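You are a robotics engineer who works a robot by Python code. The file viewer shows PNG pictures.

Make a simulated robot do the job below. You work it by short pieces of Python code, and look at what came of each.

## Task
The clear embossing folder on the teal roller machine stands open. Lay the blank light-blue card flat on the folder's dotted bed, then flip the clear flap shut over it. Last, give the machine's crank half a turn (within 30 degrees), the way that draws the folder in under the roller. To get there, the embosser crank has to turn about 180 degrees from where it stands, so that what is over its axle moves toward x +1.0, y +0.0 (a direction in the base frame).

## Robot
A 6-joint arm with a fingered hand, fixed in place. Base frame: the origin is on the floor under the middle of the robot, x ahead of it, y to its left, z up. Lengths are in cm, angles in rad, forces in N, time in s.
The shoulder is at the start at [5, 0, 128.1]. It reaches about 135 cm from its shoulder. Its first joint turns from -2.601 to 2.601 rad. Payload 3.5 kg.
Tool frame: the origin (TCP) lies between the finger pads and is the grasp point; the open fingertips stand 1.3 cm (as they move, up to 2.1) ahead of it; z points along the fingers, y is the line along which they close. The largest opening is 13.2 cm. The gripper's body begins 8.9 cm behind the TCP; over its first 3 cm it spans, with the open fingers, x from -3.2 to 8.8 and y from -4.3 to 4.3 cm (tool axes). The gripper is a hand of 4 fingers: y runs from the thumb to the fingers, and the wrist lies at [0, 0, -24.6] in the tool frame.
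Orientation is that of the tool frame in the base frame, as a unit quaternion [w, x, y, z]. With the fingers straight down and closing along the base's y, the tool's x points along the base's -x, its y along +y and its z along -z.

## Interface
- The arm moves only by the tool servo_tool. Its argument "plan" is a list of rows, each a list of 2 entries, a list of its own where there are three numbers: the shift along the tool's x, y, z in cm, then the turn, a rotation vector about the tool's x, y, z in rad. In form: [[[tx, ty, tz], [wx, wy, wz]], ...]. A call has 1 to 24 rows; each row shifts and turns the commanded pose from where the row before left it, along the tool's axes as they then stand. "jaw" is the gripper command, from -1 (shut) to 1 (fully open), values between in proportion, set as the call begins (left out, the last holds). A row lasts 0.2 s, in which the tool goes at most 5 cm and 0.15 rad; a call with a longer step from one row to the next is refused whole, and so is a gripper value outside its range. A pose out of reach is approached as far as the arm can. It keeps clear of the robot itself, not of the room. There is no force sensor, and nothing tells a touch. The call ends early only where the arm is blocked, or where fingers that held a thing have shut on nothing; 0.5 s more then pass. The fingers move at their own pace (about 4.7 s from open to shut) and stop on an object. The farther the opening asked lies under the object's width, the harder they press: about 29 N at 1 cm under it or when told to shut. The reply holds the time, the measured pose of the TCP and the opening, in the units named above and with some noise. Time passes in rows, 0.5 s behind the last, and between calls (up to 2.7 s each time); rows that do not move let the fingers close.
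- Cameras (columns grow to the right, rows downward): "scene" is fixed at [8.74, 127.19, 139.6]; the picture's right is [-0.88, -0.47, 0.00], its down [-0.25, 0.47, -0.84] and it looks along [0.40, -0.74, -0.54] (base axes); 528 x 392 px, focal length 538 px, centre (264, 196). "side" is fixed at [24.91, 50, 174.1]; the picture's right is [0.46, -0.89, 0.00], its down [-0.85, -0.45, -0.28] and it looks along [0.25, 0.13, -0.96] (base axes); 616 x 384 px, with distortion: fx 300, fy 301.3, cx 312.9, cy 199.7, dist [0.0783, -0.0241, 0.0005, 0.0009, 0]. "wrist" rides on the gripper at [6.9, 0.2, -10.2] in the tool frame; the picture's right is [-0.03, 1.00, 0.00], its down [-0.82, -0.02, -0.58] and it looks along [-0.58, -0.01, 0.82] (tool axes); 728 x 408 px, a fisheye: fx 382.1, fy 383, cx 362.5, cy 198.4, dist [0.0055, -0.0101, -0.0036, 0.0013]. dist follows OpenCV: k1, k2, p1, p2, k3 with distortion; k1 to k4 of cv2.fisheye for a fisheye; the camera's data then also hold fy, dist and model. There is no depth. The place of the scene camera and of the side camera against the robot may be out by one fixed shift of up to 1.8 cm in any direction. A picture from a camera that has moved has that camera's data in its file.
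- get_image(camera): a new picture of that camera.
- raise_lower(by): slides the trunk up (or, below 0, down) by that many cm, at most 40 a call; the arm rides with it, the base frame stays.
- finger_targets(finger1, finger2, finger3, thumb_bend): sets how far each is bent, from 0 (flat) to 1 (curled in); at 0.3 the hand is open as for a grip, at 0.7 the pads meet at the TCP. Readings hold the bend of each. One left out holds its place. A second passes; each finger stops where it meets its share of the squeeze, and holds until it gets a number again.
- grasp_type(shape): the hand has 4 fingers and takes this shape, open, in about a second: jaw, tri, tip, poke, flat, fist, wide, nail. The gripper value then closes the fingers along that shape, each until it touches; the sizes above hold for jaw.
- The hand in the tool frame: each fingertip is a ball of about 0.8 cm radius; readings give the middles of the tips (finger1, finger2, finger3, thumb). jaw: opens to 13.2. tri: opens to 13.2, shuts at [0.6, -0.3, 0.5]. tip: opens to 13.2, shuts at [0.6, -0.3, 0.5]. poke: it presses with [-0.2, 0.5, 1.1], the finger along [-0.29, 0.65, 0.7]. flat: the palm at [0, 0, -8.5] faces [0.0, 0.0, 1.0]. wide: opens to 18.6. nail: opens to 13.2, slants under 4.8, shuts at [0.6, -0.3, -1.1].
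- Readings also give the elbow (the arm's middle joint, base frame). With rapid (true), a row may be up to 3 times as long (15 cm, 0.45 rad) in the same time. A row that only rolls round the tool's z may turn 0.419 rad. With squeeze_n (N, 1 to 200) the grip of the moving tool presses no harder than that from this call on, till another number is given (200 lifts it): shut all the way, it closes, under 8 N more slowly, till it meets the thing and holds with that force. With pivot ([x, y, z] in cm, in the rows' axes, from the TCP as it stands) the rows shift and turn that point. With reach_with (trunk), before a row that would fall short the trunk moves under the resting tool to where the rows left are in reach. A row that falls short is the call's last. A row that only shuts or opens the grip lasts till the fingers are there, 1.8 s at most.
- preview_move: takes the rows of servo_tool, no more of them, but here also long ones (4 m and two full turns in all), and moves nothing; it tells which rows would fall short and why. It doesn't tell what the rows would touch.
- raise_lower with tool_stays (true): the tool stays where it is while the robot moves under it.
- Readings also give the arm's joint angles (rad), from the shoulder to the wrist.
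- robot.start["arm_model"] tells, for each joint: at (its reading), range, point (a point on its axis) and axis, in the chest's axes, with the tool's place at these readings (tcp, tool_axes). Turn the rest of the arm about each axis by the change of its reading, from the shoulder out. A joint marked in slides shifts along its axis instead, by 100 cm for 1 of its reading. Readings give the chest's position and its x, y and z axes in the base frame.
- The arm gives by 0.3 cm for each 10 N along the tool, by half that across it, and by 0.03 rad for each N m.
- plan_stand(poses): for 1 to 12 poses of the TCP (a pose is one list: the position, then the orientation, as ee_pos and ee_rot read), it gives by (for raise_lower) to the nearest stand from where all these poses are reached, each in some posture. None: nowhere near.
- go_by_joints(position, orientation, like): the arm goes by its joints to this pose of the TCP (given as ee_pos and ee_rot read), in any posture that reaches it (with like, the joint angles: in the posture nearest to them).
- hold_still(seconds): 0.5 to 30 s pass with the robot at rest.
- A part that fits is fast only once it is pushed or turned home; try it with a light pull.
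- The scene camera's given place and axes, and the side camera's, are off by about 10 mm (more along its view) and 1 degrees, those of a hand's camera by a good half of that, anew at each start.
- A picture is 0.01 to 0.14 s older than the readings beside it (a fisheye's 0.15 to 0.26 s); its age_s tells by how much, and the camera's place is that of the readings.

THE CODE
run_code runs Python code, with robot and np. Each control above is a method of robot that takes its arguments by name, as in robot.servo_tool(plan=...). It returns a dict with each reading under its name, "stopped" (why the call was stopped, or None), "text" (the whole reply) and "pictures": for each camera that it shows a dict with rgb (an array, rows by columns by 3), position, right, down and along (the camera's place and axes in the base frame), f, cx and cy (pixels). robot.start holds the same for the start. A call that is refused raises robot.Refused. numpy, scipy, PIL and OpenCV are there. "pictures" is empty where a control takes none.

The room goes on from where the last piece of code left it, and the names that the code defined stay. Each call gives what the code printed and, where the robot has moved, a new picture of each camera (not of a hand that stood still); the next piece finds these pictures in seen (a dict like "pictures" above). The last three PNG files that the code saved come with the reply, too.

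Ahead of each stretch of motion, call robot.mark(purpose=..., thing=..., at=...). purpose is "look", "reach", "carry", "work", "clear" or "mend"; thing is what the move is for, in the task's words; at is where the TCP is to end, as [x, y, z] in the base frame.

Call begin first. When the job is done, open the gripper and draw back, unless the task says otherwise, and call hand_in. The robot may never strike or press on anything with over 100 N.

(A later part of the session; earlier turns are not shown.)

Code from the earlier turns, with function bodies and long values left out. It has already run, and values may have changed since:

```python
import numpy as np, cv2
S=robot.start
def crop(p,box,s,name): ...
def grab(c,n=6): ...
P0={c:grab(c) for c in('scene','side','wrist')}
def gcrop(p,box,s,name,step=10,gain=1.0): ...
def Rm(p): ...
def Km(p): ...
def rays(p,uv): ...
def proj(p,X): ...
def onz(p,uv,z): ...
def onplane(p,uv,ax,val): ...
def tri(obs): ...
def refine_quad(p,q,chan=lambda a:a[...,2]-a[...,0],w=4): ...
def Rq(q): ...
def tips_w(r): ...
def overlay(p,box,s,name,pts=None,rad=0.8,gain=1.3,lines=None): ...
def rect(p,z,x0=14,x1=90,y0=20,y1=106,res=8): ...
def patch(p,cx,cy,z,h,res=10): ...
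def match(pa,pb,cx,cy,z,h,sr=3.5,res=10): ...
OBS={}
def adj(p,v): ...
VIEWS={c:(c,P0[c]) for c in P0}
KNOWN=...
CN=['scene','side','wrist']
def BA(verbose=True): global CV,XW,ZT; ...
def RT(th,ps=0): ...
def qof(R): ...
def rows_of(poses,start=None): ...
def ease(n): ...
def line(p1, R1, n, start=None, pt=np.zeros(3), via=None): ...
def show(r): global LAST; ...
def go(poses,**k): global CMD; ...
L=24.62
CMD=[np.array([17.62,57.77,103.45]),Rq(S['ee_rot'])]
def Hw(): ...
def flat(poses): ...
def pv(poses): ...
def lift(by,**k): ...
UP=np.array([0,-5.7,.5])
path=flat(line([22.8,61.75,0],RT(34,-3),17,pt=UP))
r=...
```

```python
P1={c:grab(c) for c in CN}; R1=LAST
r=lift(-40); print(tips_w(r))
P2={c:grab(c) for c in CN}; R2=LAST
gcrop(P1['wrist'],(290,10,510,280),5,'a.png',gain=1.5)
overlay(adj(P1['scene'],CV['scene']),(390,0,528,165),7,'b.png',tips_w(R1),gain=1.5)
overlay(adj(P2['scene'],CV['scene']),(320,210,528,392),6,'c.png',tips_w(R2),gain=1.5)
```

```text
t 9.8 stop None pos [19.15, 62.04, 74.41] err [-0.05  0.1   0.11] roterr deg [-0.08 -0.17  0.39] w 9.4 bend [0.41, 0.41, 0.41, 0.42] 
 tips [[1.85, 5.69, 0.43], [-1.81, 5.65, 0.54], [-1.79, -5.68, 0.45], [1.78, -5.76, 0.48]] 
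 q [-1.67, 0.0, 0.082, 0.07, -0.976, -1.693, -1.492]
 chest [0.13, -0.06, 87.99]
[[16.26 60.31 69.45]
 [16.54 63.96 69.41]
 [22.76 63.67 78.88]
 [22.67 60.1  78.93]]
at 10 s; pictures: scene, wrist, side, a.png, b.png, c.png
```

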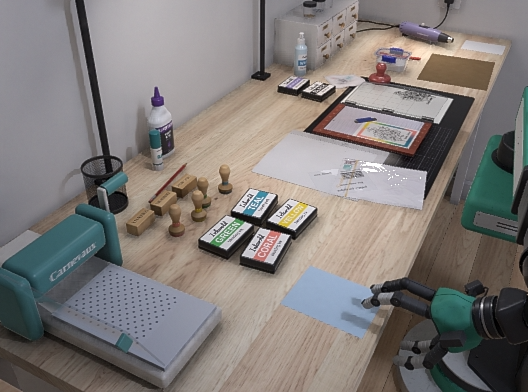

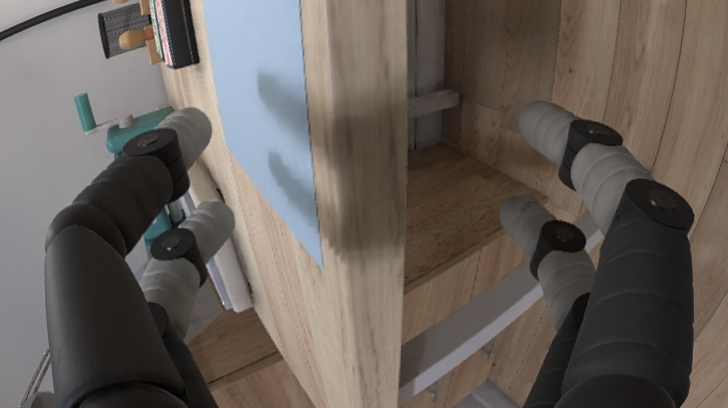

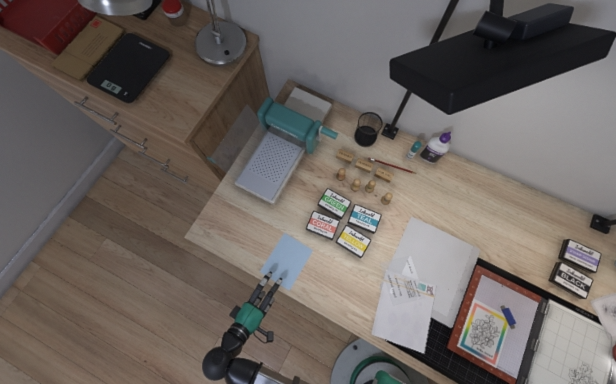

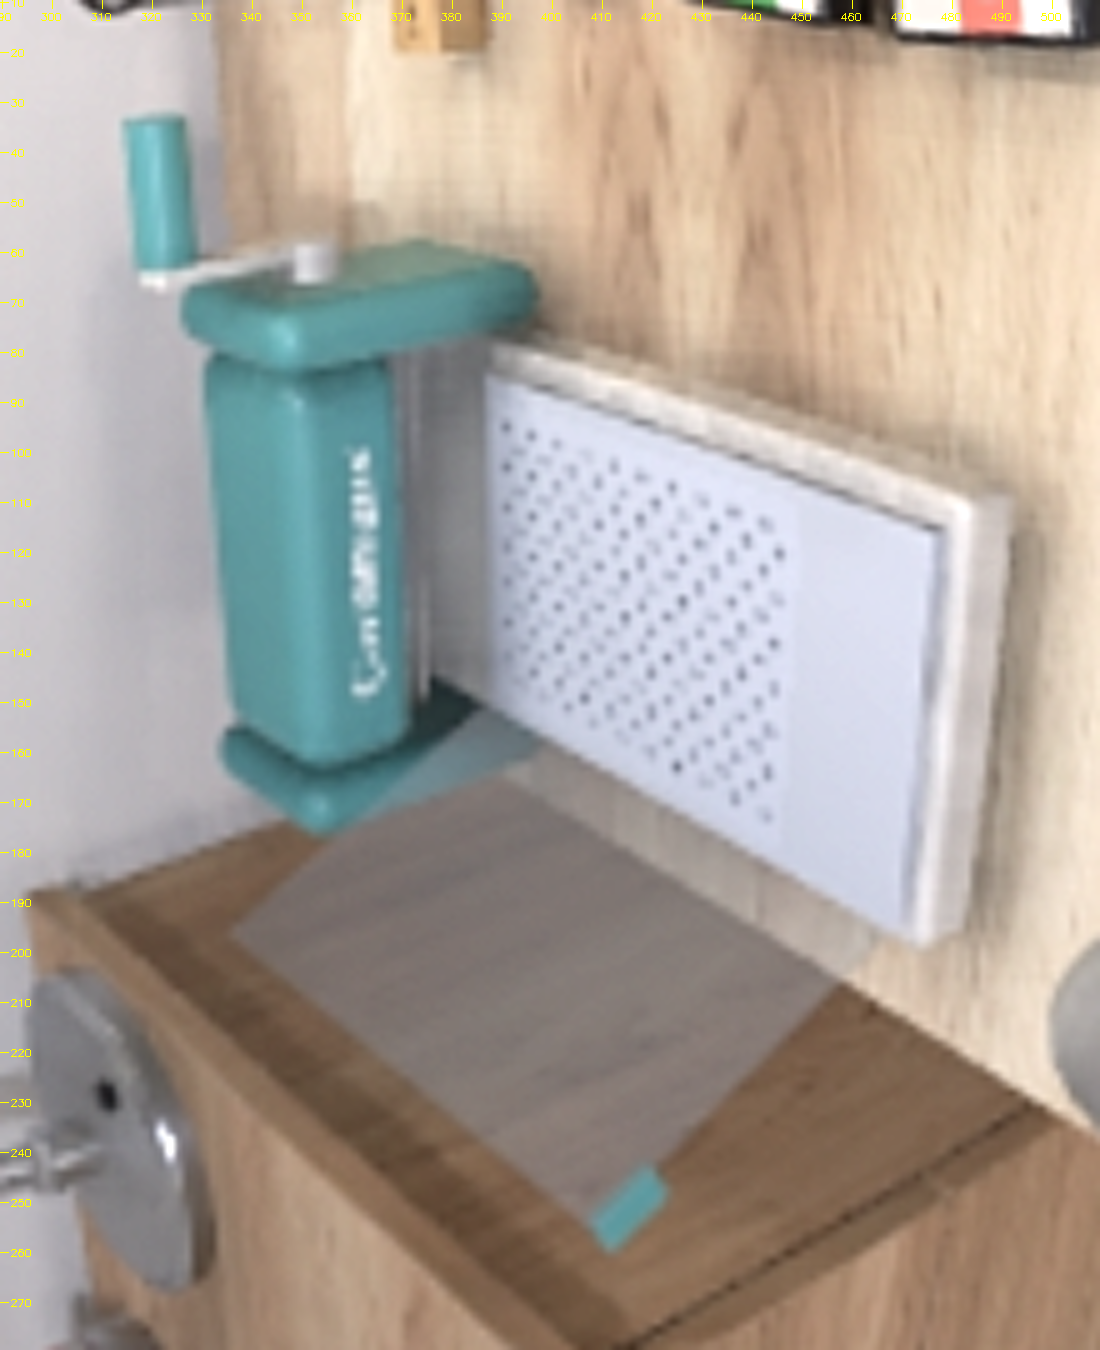

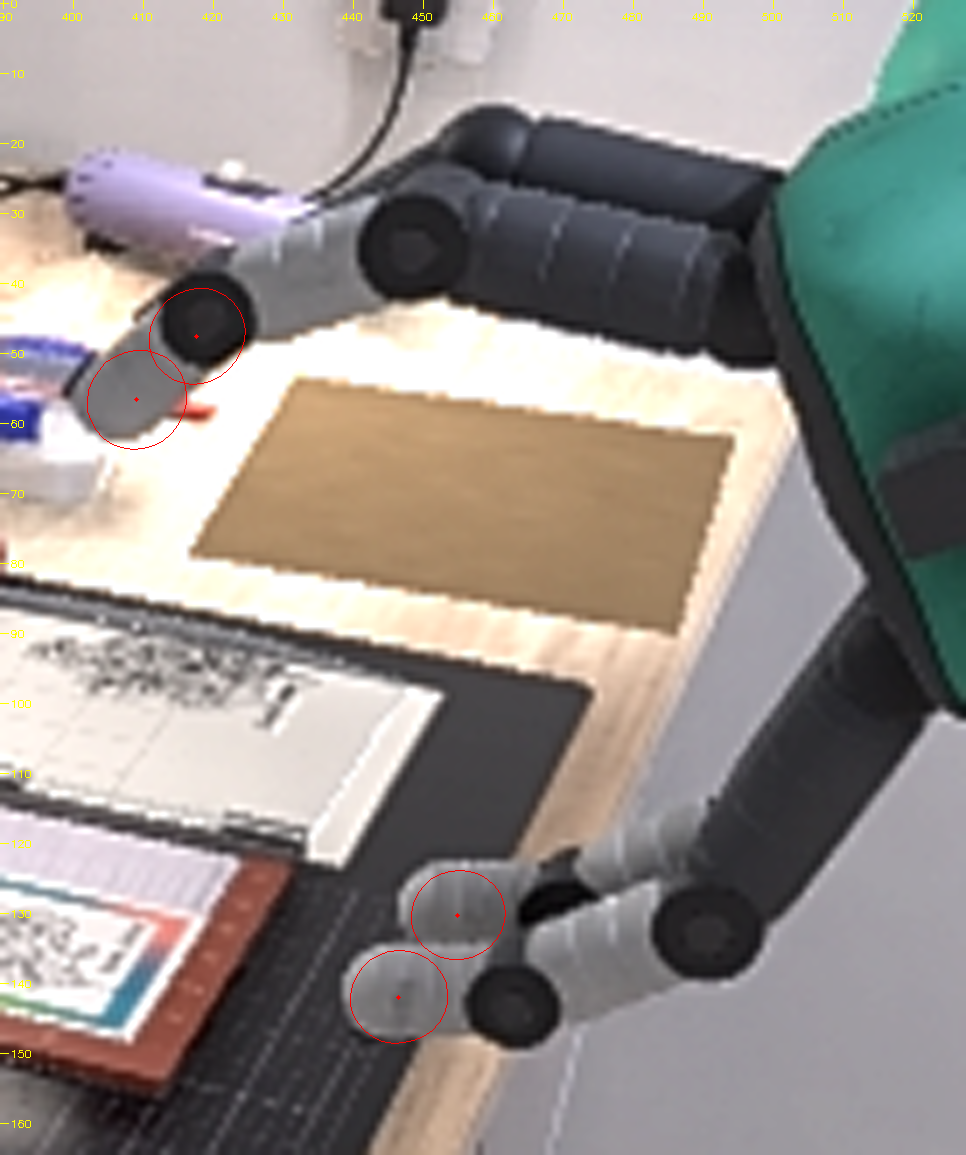

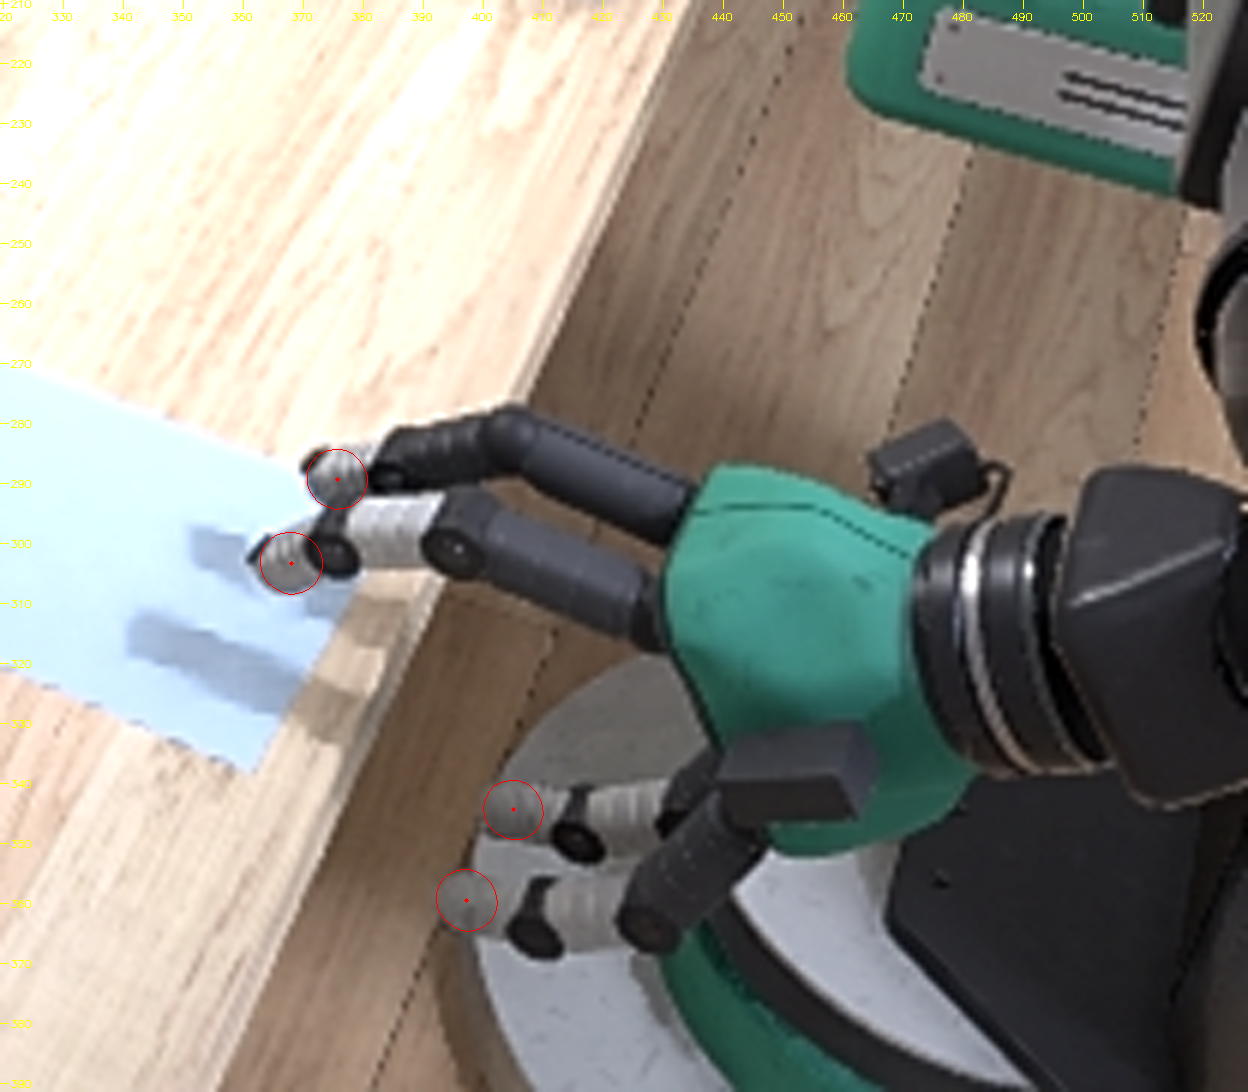

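```python
gcrop(P1['wrist'],(525,0,685,130),8,'a.png',gain=1.3)
gcrop(P2['wrist'],(190,0,430,330),4,'b.png',gain=1.4)
gcrop(P2['wrist'],(60,75,190,185),9,'c.png',gain=1.5)
```

```text
at 10 s; pictures: a.png, b.png, c.png
```

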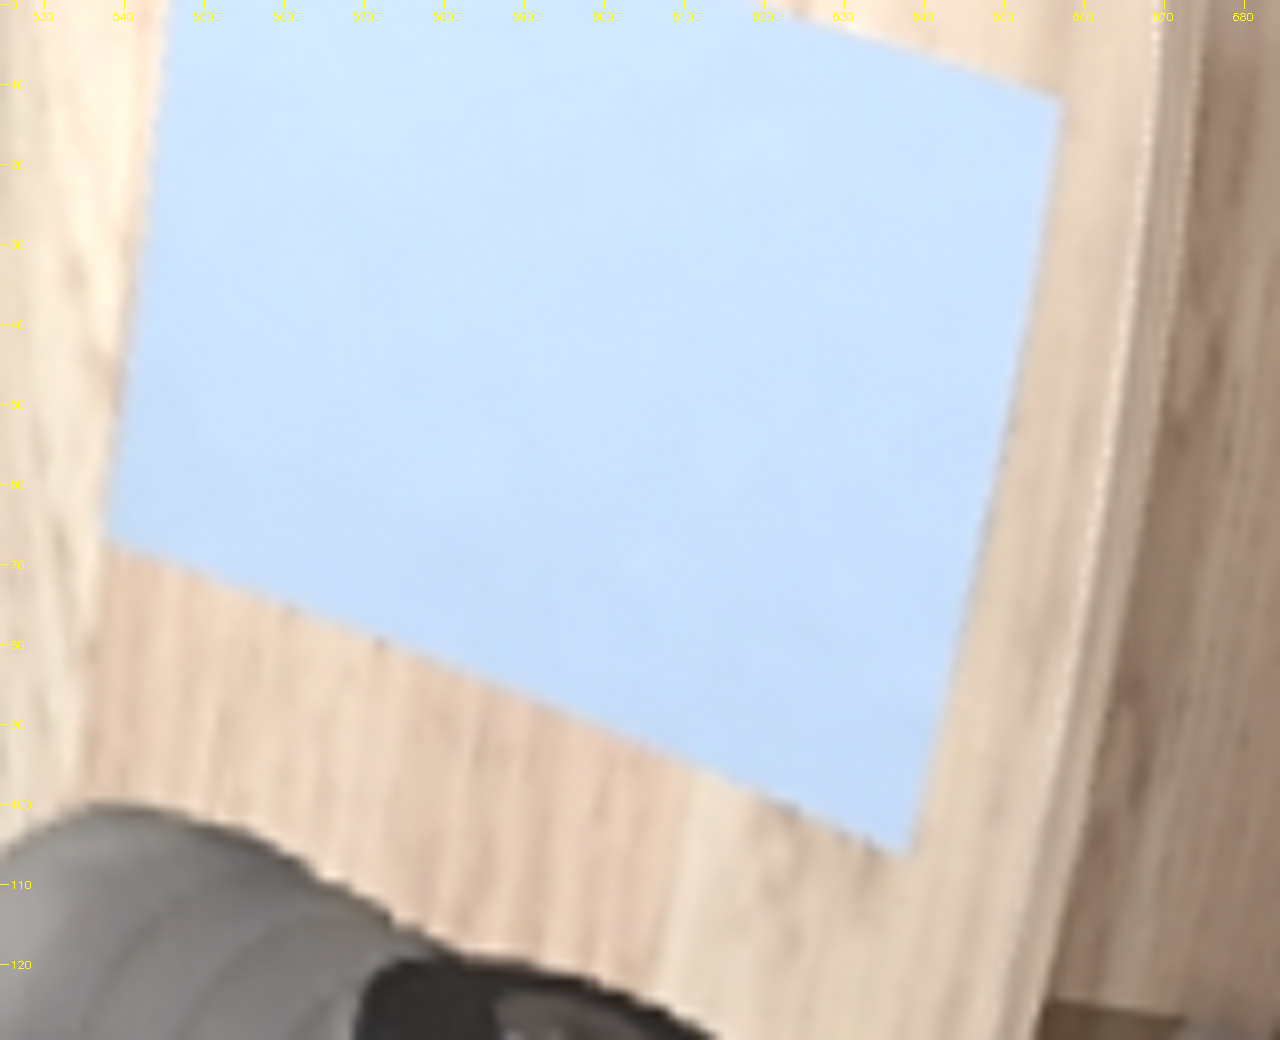

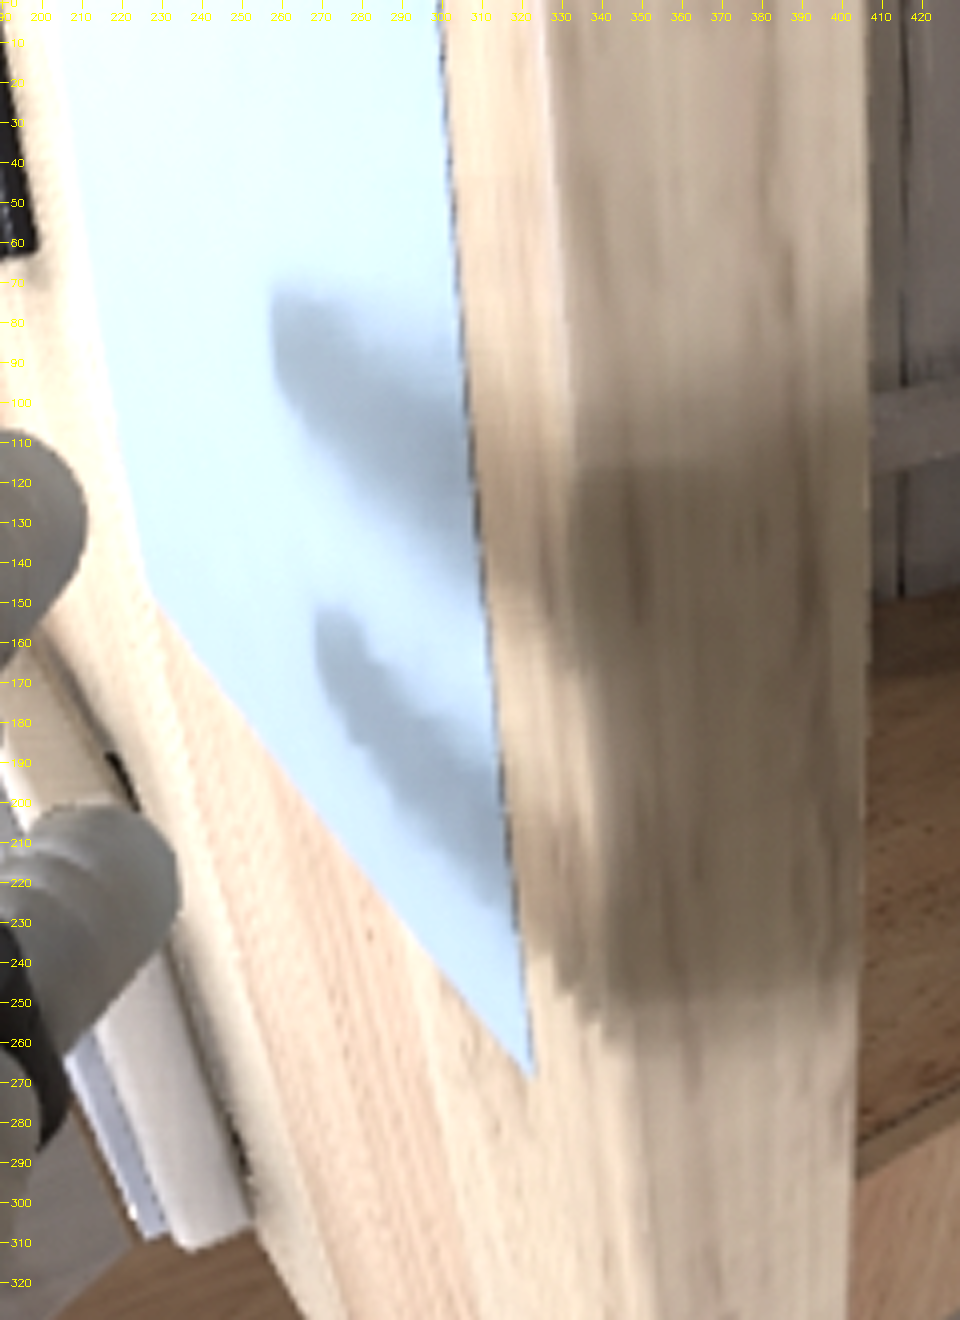

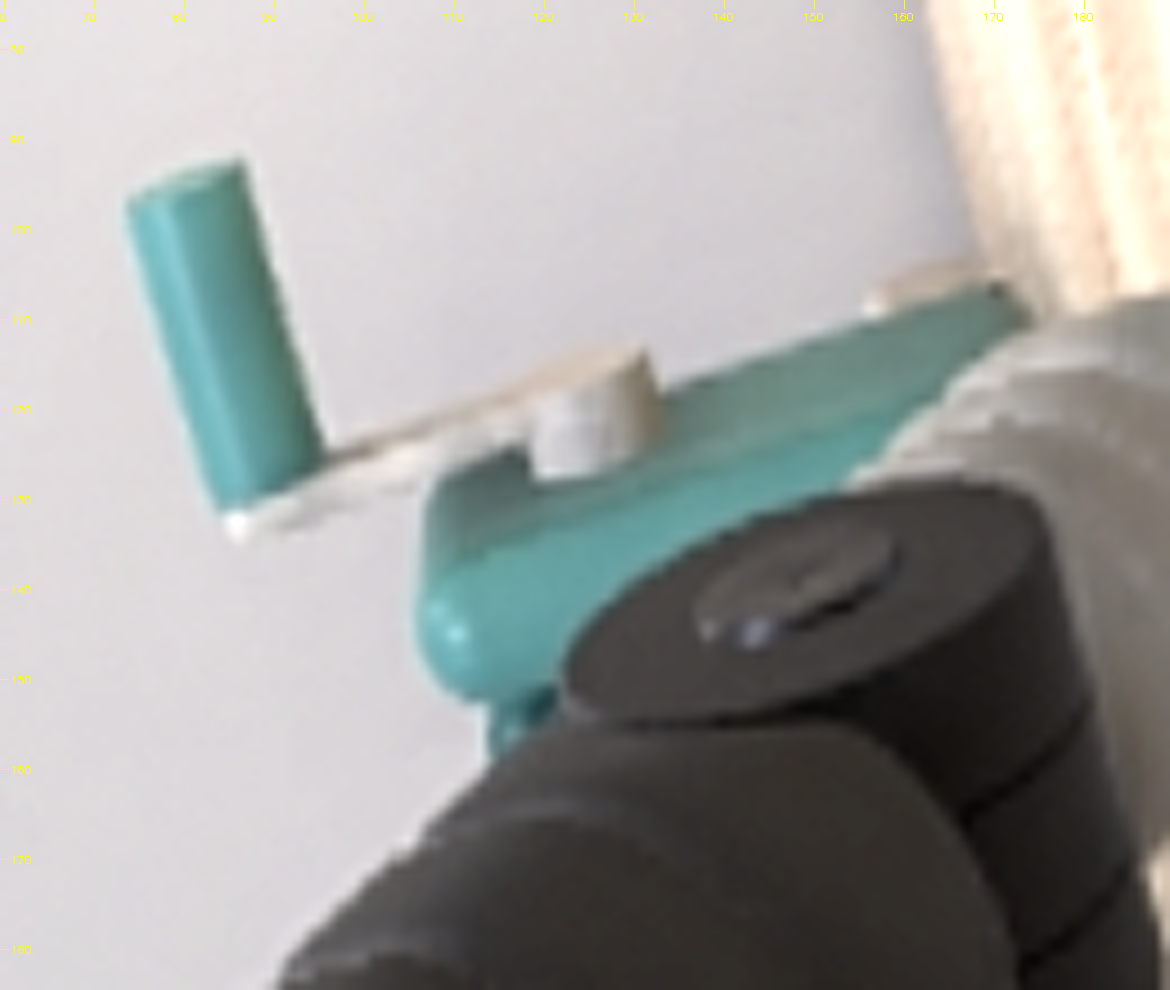

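```python
VIEWS['w1']=('wrist',P1['wrist']); VIEWS['w2']=('wrist',P2['wrist'])
w1=dict(bedNR=(477.1,116.1),bedNL=(470.1,195.5),bedFR=(386.3,84.5),bedFL=(386.9,149.5),dotFR=(390.9,94.9),dotNR=(442.5,114.1),dotNR2=(445.5,120.1),dotNL=(442.7,172.7),hOut=(320.3,33.1),hIn=(322.7,63.1),flaptab=(415.5,251.1),
 card0=(525+1062/8-.5,100/8-.5),card1=(525+908/8-.5,858/8-.5),card2=(525+103/8-.5,540/8-.5))
for n in w1: OBS[n]['w1']=w1[n]
w2=dict(card1=(322.6,269.6),card2=(226.8,147),hOut=(80.1,94.7),hIn=(89.7,129.3))
for n in w2: OBS[n]['w2']=w2[n]
OBS['flapfar']=dict(w1=(335.5,196.3),side=(246.5,103.7))
OBS['hub']=dict(w1=(352.3,61.9),wrist=(448.1,379.5),side=(317.5,138.5),w2=(125.3,120.8))
T1=tips_w(R1);T2=tips_w(R2)
KNOWN+=[('scene',T1[2],(407.6,55),1),('scene',T1[1],(445.2,141),1),('scene',T1[0],(453.3,129.2),1),('scene',T2[2],(367.6,303),1),('scene',T2[3],(375.5,289),1),('scene',T2[1],(397.8,360.8),1),('scene',T2[0],(405.2,345),1),
 ('wrist',None,None,None)][:-1]
BA()
C0={c:adj(P0[c],CV[c]) for c in P0}; W1=adj(P1['wrist'],CV['wrist']); W2=adj(P2['wrist'],CV['wrist'])
print('edge',onz(W1,[[669,5],[664,50],[653.5,120]],ZT),onz(W2,[[327,30],[333,110],[349,290]],ZT),'bottom',onplane(W2,[[406,60],[404,260]],0,20.1))
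```

```text
card0 [21.43 56.19 74.75] [ 0.  -0.1  0.2 -0.2 -0.2  0.3  0.3  0.4]
card1 [21.95 67.62 74.8 ] [ 0.2  0.  -0.3  0.3  0.4 -0.5 -0.2  1.4 -0.  -0.8]
card2 [36.74 66.82 74.74] [-0.  -0.1 -0.1 -0.2  0.2 -0.1  0.2  0.4 -0.3 -0.4]
card3 [36.14 55.49 74.76] [ 0.1  0.1 -0.  -0.3 -0.1  0. ]
green [53.13 56.35 76.78] [ 0.1 -0.1  0.1  0.1  0.   0. ]
coral [44.44 56.32 76.86] [-0.1  0.1  0.1  0.2 -0.1  0.2]
yellow [44.57 44.96 76.78] [ 0.1 -0.   0.2  0.3  0.   0.2]
t1 [53.78 68.14 74.76] [-0.1  0.2  0.   0.3 -0.1  0.2]
t3 [34.71 44.81 74.75] [-0.2 -0.3  0.2 -0.  -0.   0.1]
t4 [36.54 74.14 74.74] [-0.   0.  -0.2 -0.5  0.2 -0.2]
t5 [25.59 46.78 74.75] [-0.1 -0.3  0.7  0.1 -0.   0.3]
t6 [61.7  31.15 74.76] [-0.  -0.1  0.1  0.2 -0.1  0.1]
t7 [63.09 45.09 74.75] [ 0.  -0.1 -0.1 -0. ]
bedNR [43.84 75.42 78.34] [-0.1  0.1 -0.3  0.4 -0.2 -0.1 -0.3  0.1]
bedNL [43.74 89.06 78.27] [ 0.2  0.4  0.7  0.5 -0.8  0.1]
bedFL [65.35 89.06 78.47] [-0.4 -0.6  0.5  0.4  1.   0.5]
bedFR [65.31 75.46 78.5 ] [ 0.1 -0.1 -0.1 -0.4  0.4  0.2  0.4 -0.4]
dotFR [63.97 77.19 78.55] [-0.2 -0.4 -0.1 -0.1  0.3 -0.2  0.2 -0.3]
dotNR [50.65 77.16 78.51] [-0.2 -0.3  0.2  0.1  0.1 -0.1  0.3  0.1]
dotNR2 [49.95 77.94 78.54] [-0.  -0.   0.  -0.1  0.   0.   0.1  0. ]
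dotNL [49.86 87.4  78.59] [ 0.   0.1 -0.2  0.1 -0.1 -0.1]
glue [84.96 34.66 92.26] [ 0.1  0.   0.  -0.1]
stick [82.03 40.6  84.04] [-0.2 -0.1 -0.   0.3]
pencil [77.04 35.8  74.94] [0.1 0.4 0.2 0.2 0.  0.4]
cup [81.95 57.87 84.04] [ 0.1  0.   0.  -0.1]
hOut [69.67 64.8  88.99] [-0.4 -0.   0.2  0.   0.4 -1.1 -0.2  0.7]
hIn [69.44 70.16 89.1 ] [-0.6  0.3 -0.1  0.1  0.5 -1.1 -0.7  0.3]
flaptab [44.05 95.05 89.45] [ 0.1  0.2  0.   0.4 -0.5 -0.1]
bolt [21.37 -0.08  5.28] [0.3 0.1 0.1 0.3]
tcorner [20.08 95.12 74.76] [-0.6 -0.1 -0.3  0. ]
flapfar [64.97 94.68 91.38] [-0.  -0.2 -0.3 -0. ]
hub [69.19 70.97 83.3 ] [-0.2 -0.7 -0.3 -1.2  0.6 -0.9 -0.2  1.6]
scene [-1.49 -0.9 ]
scene [ 0.02 -0.88]
scene [-0.03  0.52]
scene [-1.38  0.73]
wrist [-2.27  3.39]
wrist [-2.37  0.63]
wrist [-0.14 -0.19]
wrist [1.57 4.06]
scene [0.83 2.07]
scene [0.31 0.59]
scene [0.7  0.85]
scene [ 0.34 -1.02]
scene [ 0.1  -0.85]
scene [-0.86 -2.87]
scene [-0.44 -1.91]
{'scene': (array([ 0.04, -0.91,  0.5 ]), array([ 1.25, -0.63,  0.39])), 'side': (array([ 0.04, -0.1 , -0.78]), array([-0.26, -0.15,  0.32])), 'wrist': (array([-0.15,  0.34,  0.27]), array([-0.37, -0.45, -0.11]))} ZT 74.756226538412 [0.07 0.06 0.05 0.08]
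edge [[20.15 55.02 74.76]
 [20.09 60.11 74.76]
 [19.69 68.24 74.76]] [[19.68 57.32 74.76]
 [19.7  59.68 74.76]
 [19.76 67.16 74.76]] bottom [[20.1  58.73 71.63]
 [20.1  67.47 71.64]]
at 10 s; pictures: none, as the robot has not moved
```

```python
from scipy.optimize import brentq
def pose_for(X,pt,ps=0,H=None,Rf=None):
    H=Hw() if H is None else H; pt=np.array(pt,float); Rf=Rf or (lambda th:RT(th,ps))
    th=brentq(lambda th:H+(Rf(th)@(pt+[0,0,L]))[2]-X[2],-30,89.9); R=Rf(th)
    return np.array(X,float)-R@pt,R
def bez(cp,s):
    c=[np.array(v,float) for v in cp]
    while len(c)>1: c=[a*(1-s)+b*s for a,b in zip(c,c[1:])]
    return c[0]
def yaw(R): return np.degrees(np.arctan2(R[0,0],-R[1,0]))
def tilt(R): return np.degrees(np.arcsin(-R[2,2]))
def seg(X1,ps1,n,pt,via=(),start=None):
    p0,R0=start or CMD; pt=np.array(pt,float); ps0=yaw(R0)
    return [pose_for(bez([p0+R0@pt,*via,X1],s),pt,ps0+(ps1-ps0)*s) for s in ease(n)]
path=seg([26.5,61.55,75.3],-3,6,UP,via=[[26.5,61.55,78.3]])
print(tilt(path[-1][1]))
if pv(path):
    robot.mark(purpose='reach',thing='light-blue card',at=path[-1][0].tolist())
    r=go(path); print(tips_w(r))
```

```text
42.50423826239296
max step 1.04 0.039 every row is in reach
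fingertips at the last pose, as now bent (base frame): [[18.7, 60.2, 66.9], [18.8, 63.8, 66.9], [26.5, 63.5, 75.3], [26.3, 59.9, 75.3]]
t 11.5 stop None pos [22.16, 61.92, 71.62] err [-0.13  0.15  0.18] roterr deg [-0.15 -0.48  0.29] w 9.47 bend [0.41, 0.41, 0.39, 0.41] 
 tips [[1.85, 5.69, 0.43], [-1.81, 5.65, 0.54], [-1.8, -5.89, 0.45], [1.88, -5.92, 0.54]] 
 q [-1.588, 0.0, 0.08, 0.068, -0.836, -1.62, -1.531]
[[18.59 60.23 67.11]
 [18.87 63.88 67.06]
 [26.52 63.52 75.69]
 [26.43 59.84 75.66]]
at 11 s; pictures: scene, wrist, side
```

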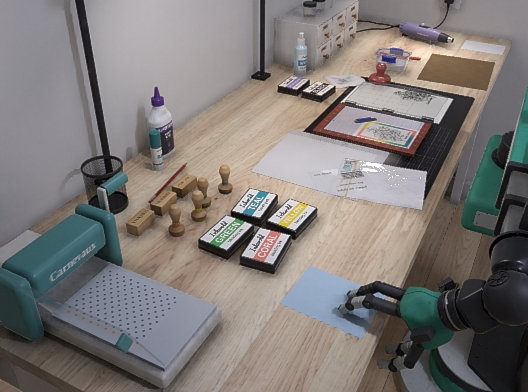

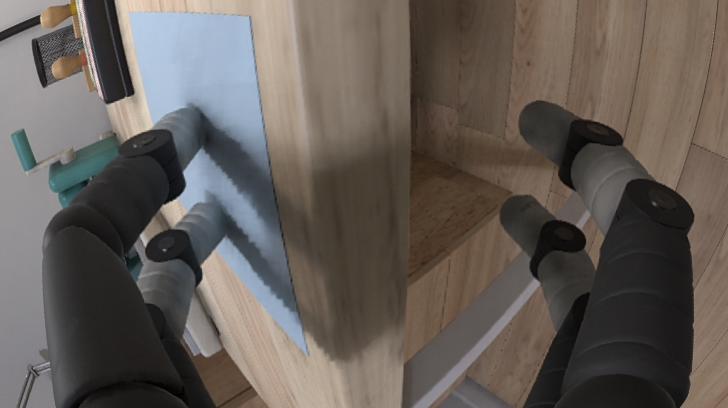

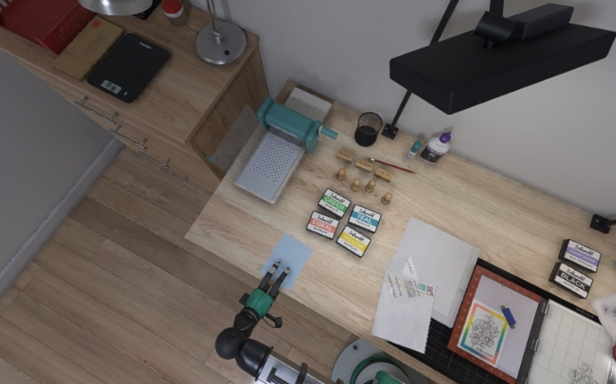

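```python
P3={c:grab(c,4) for c in CN}; R3=LAST
path=seg([21.3,61.75,75.3],0,8,UP)
if pv(path):
    robot.mark(purpose='work',thing='light-blue card',at=path[-1][0].tolist())
    r=go(path); print(tips_w(r))
```

```text
max step 0.85 0.009 every row is in reach
fingertips at the last pose, as now bent (base frame): [[13.6, 60.0, 66.9], [13.5, 63.6, 66.9], [21.4, 63.6, 75.5], [21.4, 60.0, 75.5]]
t 13.6 stop None pos [17.18, 61.74, 71.67] err [ 0.1  -0.01  0.23] roterr deg [-0.02 -0.67  0.26] w 9.69 bend [0.41, 0.41, 0.4, 0.41] 
 tips [[1.85, 5.69, 0.43], [-1.81, 5.65, 0.54], [-1.8, -5.67, 0.45], [1.73, -5.64, 0.46]] 
 q [-1.672, 0.0, 0.075, 0.065, -0.841, -1.646, -1.508]
[[13.71 59.87 67.14]
 [13.81 63.53 67.1 ]
 [21.29 63.56 75.59]
 [21.29 60.03 75.57]]
at 14 s; pictures: scene, wrist, side
```

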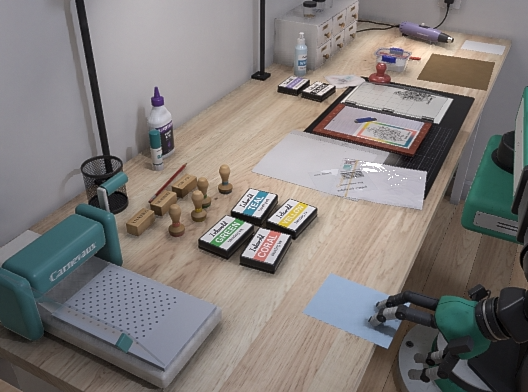

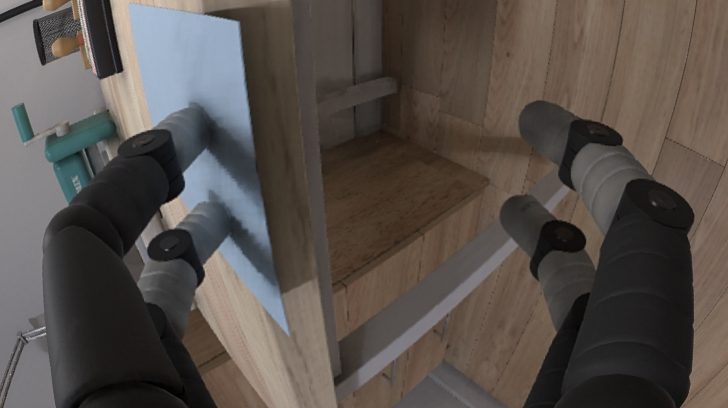

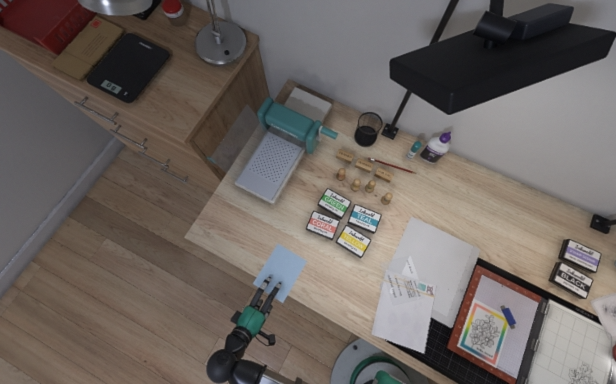

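```python
def look(n=4): return {c:adj(grab(c,n),CV[c]) for c in CN}
V=look()
print(onz(V['wrist'],[[240,20],[288.5,334],[128,3]],74.8))
print(onz(V['side'],[[282,302.5],[253,283],[278,244],[306,261.5]],74.8))
print(onz(V['scene'],[[386.5,348.5],[302.5,311],[331,273.5]],74.8))
gcrop(V['wrist'],(100,0,400,360),3,'a.png',gain=1.3)
gcrop(V['scene'],(290,260,470,392),7,'b.png',gain=1.2)
# finger joints in the tool frame from the side-on scene view
Sc=adj(P1['scene'],CV['scene']); Rr=Rq(R1['ee_rot']); pp=np.array(R1['ee_pos'])
for nm,uv in dict(tip=(128,385),dip=(207,318),pip=(413,246),mcp=(745,305),tip2=(392,990),dip2=(512,1006),pip2=(707,932),mcp2=(885,660)).items():
    d=rays(Sc,[390+uv[0]/7-.5,uv[1]/7-.5])[0]@Rr; o=(Sc['position']-pp)@Rr; print(nm,o+d*(-1.8-o[0])/d[0])
```

```text
[[17.94 56.37 74.8 ]
 [18.83 68.88 74.8 ]
 [34.2  55.67 74.8 ]]
[[17.24 56.38 74.8 ]
 [18.   67.44 74.8 ]
 [32.37 66.56 74.8 ]
 [31.73 55.65 74.8 ]]
[[17.91 67.72 74.8 ]
 [32.56 66.69 74.8 ]
 [31.86 55.82 74.8 ]]
tip [-1.8  -5.99  0.39]
dip [-1.8  -6.48 -1.28]
pip [-1.8  -6.19 -4.74]
mcp [-1.8  -3.31 -8.92]
tip2 [-1.8   5.57  0.51]
dip2 [-1.8   6.49 -1.3 ]
pip2 [-1.8   6.21 -4.77]
mcp2 [-1.8   2.75 -8.87]
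at 14 s; pictures: a.png, b.png
```

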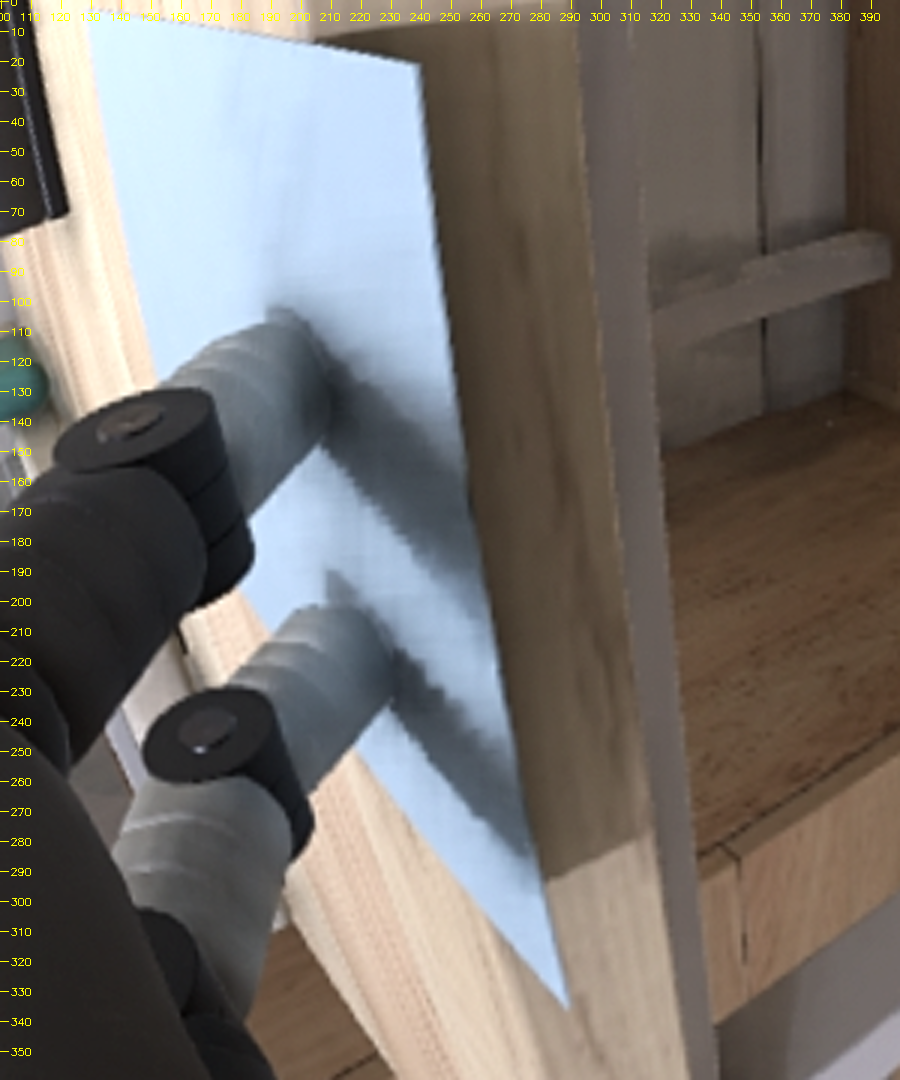

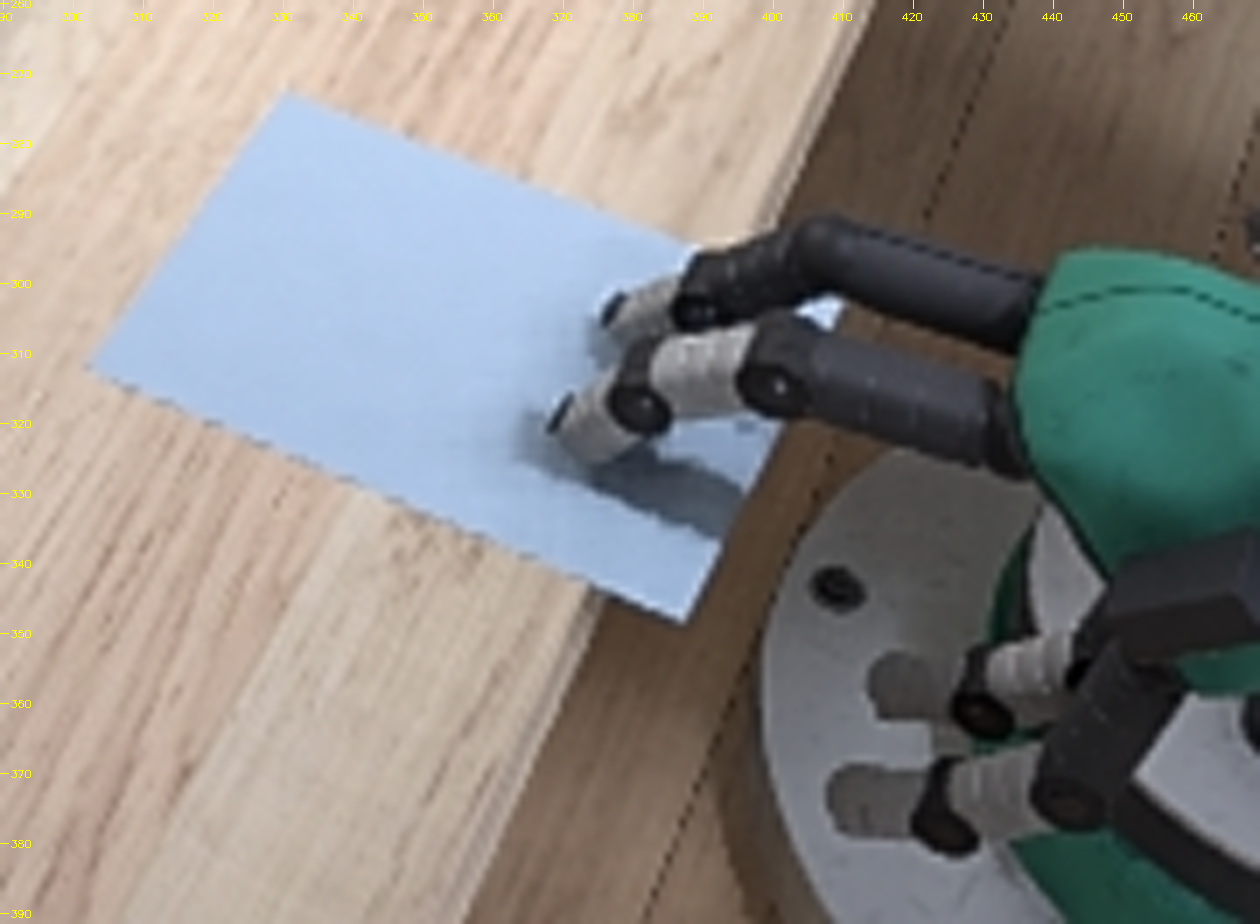

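```python
MID=np.array([0,0,.5])
path=seg([19.1,61.8,74.8],-3.7,9,MID,via=[[18.1,61.75,73.4]])
print([ (p+R@UP).round(1) for p,R in path],tilt(path[-1][1]))
if pv(path):
    robot.mark(purpose='reach',thing='light-blue card',at=path[-1][0].tolist())
    r=go(path,jaw=-0.55); print(tips_w(r))
```

```text
[array([21.3, 61.7, 75.6]), array([21.4, 61.7, 76.2]), array([21.4, 61.7, 76.8]), array([21.5, 61.7, 77.4]), array([21.6, 61.6, 78.1]), array([21.8, 61.6, 78.6]), array([21.9, 61.6, 79.1]), array([22. , 61.6, 79.4]), array([22.1, 61.6, 79.6])] 31.888257522338435
max step 0.59 0.03 every row is in reach
fingertips at the last pose, as now bent (base frame): [[15.9, 60.2, 70.0], [16.1, 63.8, 70.0], [22.1, 63.5, 79.7], [21.9, 59.9, 79.7]]
t 15.9 stop None pos [18.7, 61.99, 75.12] err [0.02 0.16 0.06] roterr deg [-0.32 -0.19  0.1 ] w 2.76 bend [0.62, 0.62, 0.62, 0.61] 
 tips [[1.78, 2.1, 0.41], [-1.86, 2.1, 0.46], [-1.88, -2.12, 0.45], [1.83, -2.12, 0.51]] 
 q [-1.686, 0.0, 0.084, 0.073, -1.009, -1.723, -1.482]
[[17.84 60.25 73.13]
 [18.11 63.88 73.08]
 [20.31 63.78 76.68]
 [20.13 60.07 76.67]]
at 16 s; pictures: scene, wrist, side
```

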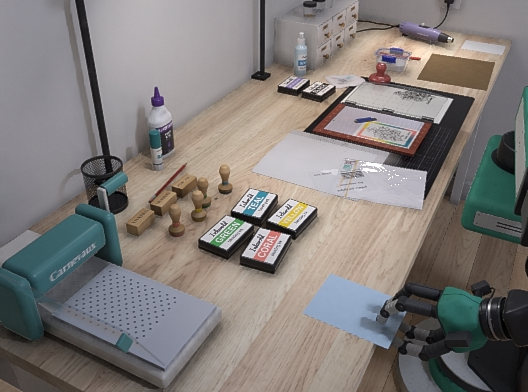

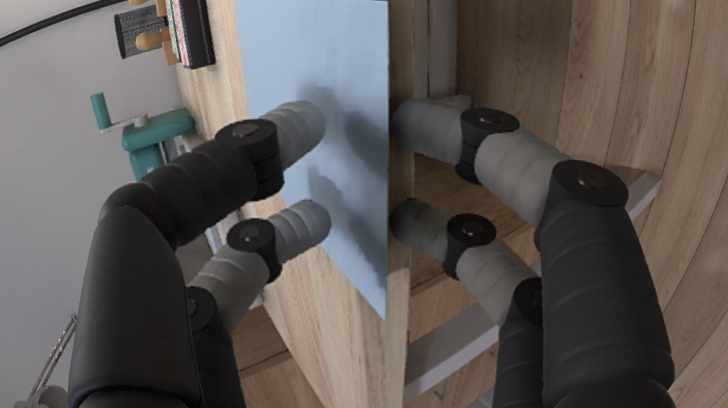

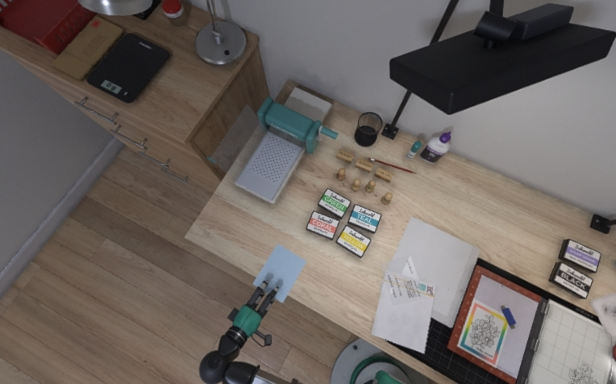

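```python
V=look(); P4=V
print(onz(V['wrist'],[[385.5,319],[388,1]],74.8))
Z=[[0,0,0],[0,0,0]]
r=robot.servo_tool(plan=[Z],jaw=-1,squeeze_n=8); show(r); print(tips_w(r)); print(r['text'])
```

```text
[[17.99 68.09 74.8 ]
 [17.45 56.37 74.8 ]]
t 17.6 stop None pos [18.61, 61.91, 75.19] err [-0.07  0.08  0.13] roterr deg [-0.29 -0.3   0.21] w 0.0 bend [0.71, 0.71, 0.7, 0.7] 
 tips [[1.73, 0.66, 0.51], [-1.82, 0.6, 0.49], [-1.75, -0.77, 0.56], [1.72, -0.74, 0.41]] 
 q [-1.686, 0.0, 0.084, 0.073, -1.014, -1.724, -1.484]
[[18.59 60.17 74.37]
 [18.82 63.72 74.41]
 [19.6  63.6  75.54]
 [19.24 60.15 75.61]]
time_s: 17.6
ee_pos: [18.61, 61.91, 75.19]
ee_rot: [0.333, -0.599, 0.635, -0.357]
grip_width: 0.0
shape: jaw
bend: [0.71, 0.71, 0.7, 0.7]
fingertips: [[1.73, 0.66, 0.51], [-1.82, 0.6, 0.49], [-1.75, -0.77, 0.56], [1.72, -0.74, 0.41]]
joint angles: [-1.686, 0.0, 0.084, 0.073, -1.014, -1.724, -1.484]
elbow: [-1.16, 53.14, 88.23]
joints allow a turn about the tool's z of: [4.363, -1.396]
trunk travel left (down, up): [-54.6, 42.4]
chest position: [0.13, -0.08, 87.96]
chest axes: [[1.0, 0.0, 0.0], [0.0, 1.0, 0.0002], [0.0, -0.0002, 1.0]]
at 18 s; pictures: scene, wrist, side
```

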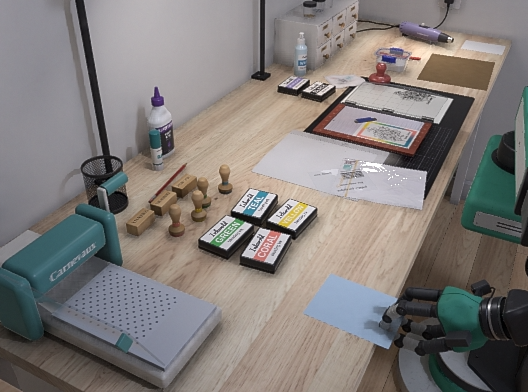

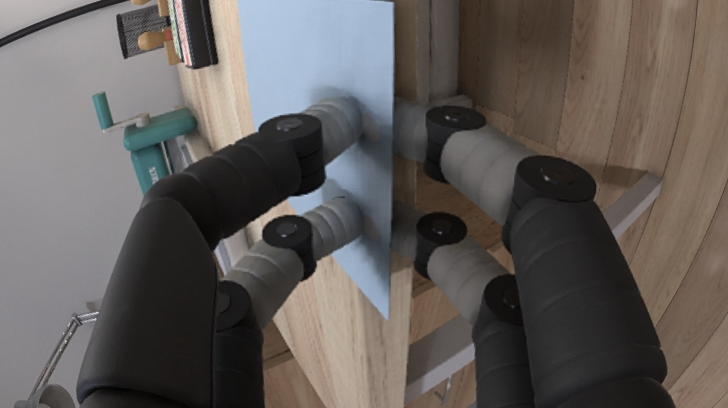

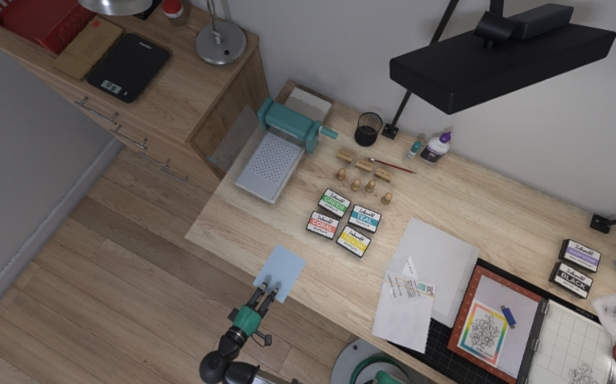

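```python
V=look(); P5=V
gcrop(V['wrist'],(270,60,500,330),5,'a.png',gain=1.6)
gcrop(V['scene'],(290,260,470,392),7,'b.png',gain=1.2)
```

```text
at 18 s; pictures: a.png, b.png
```

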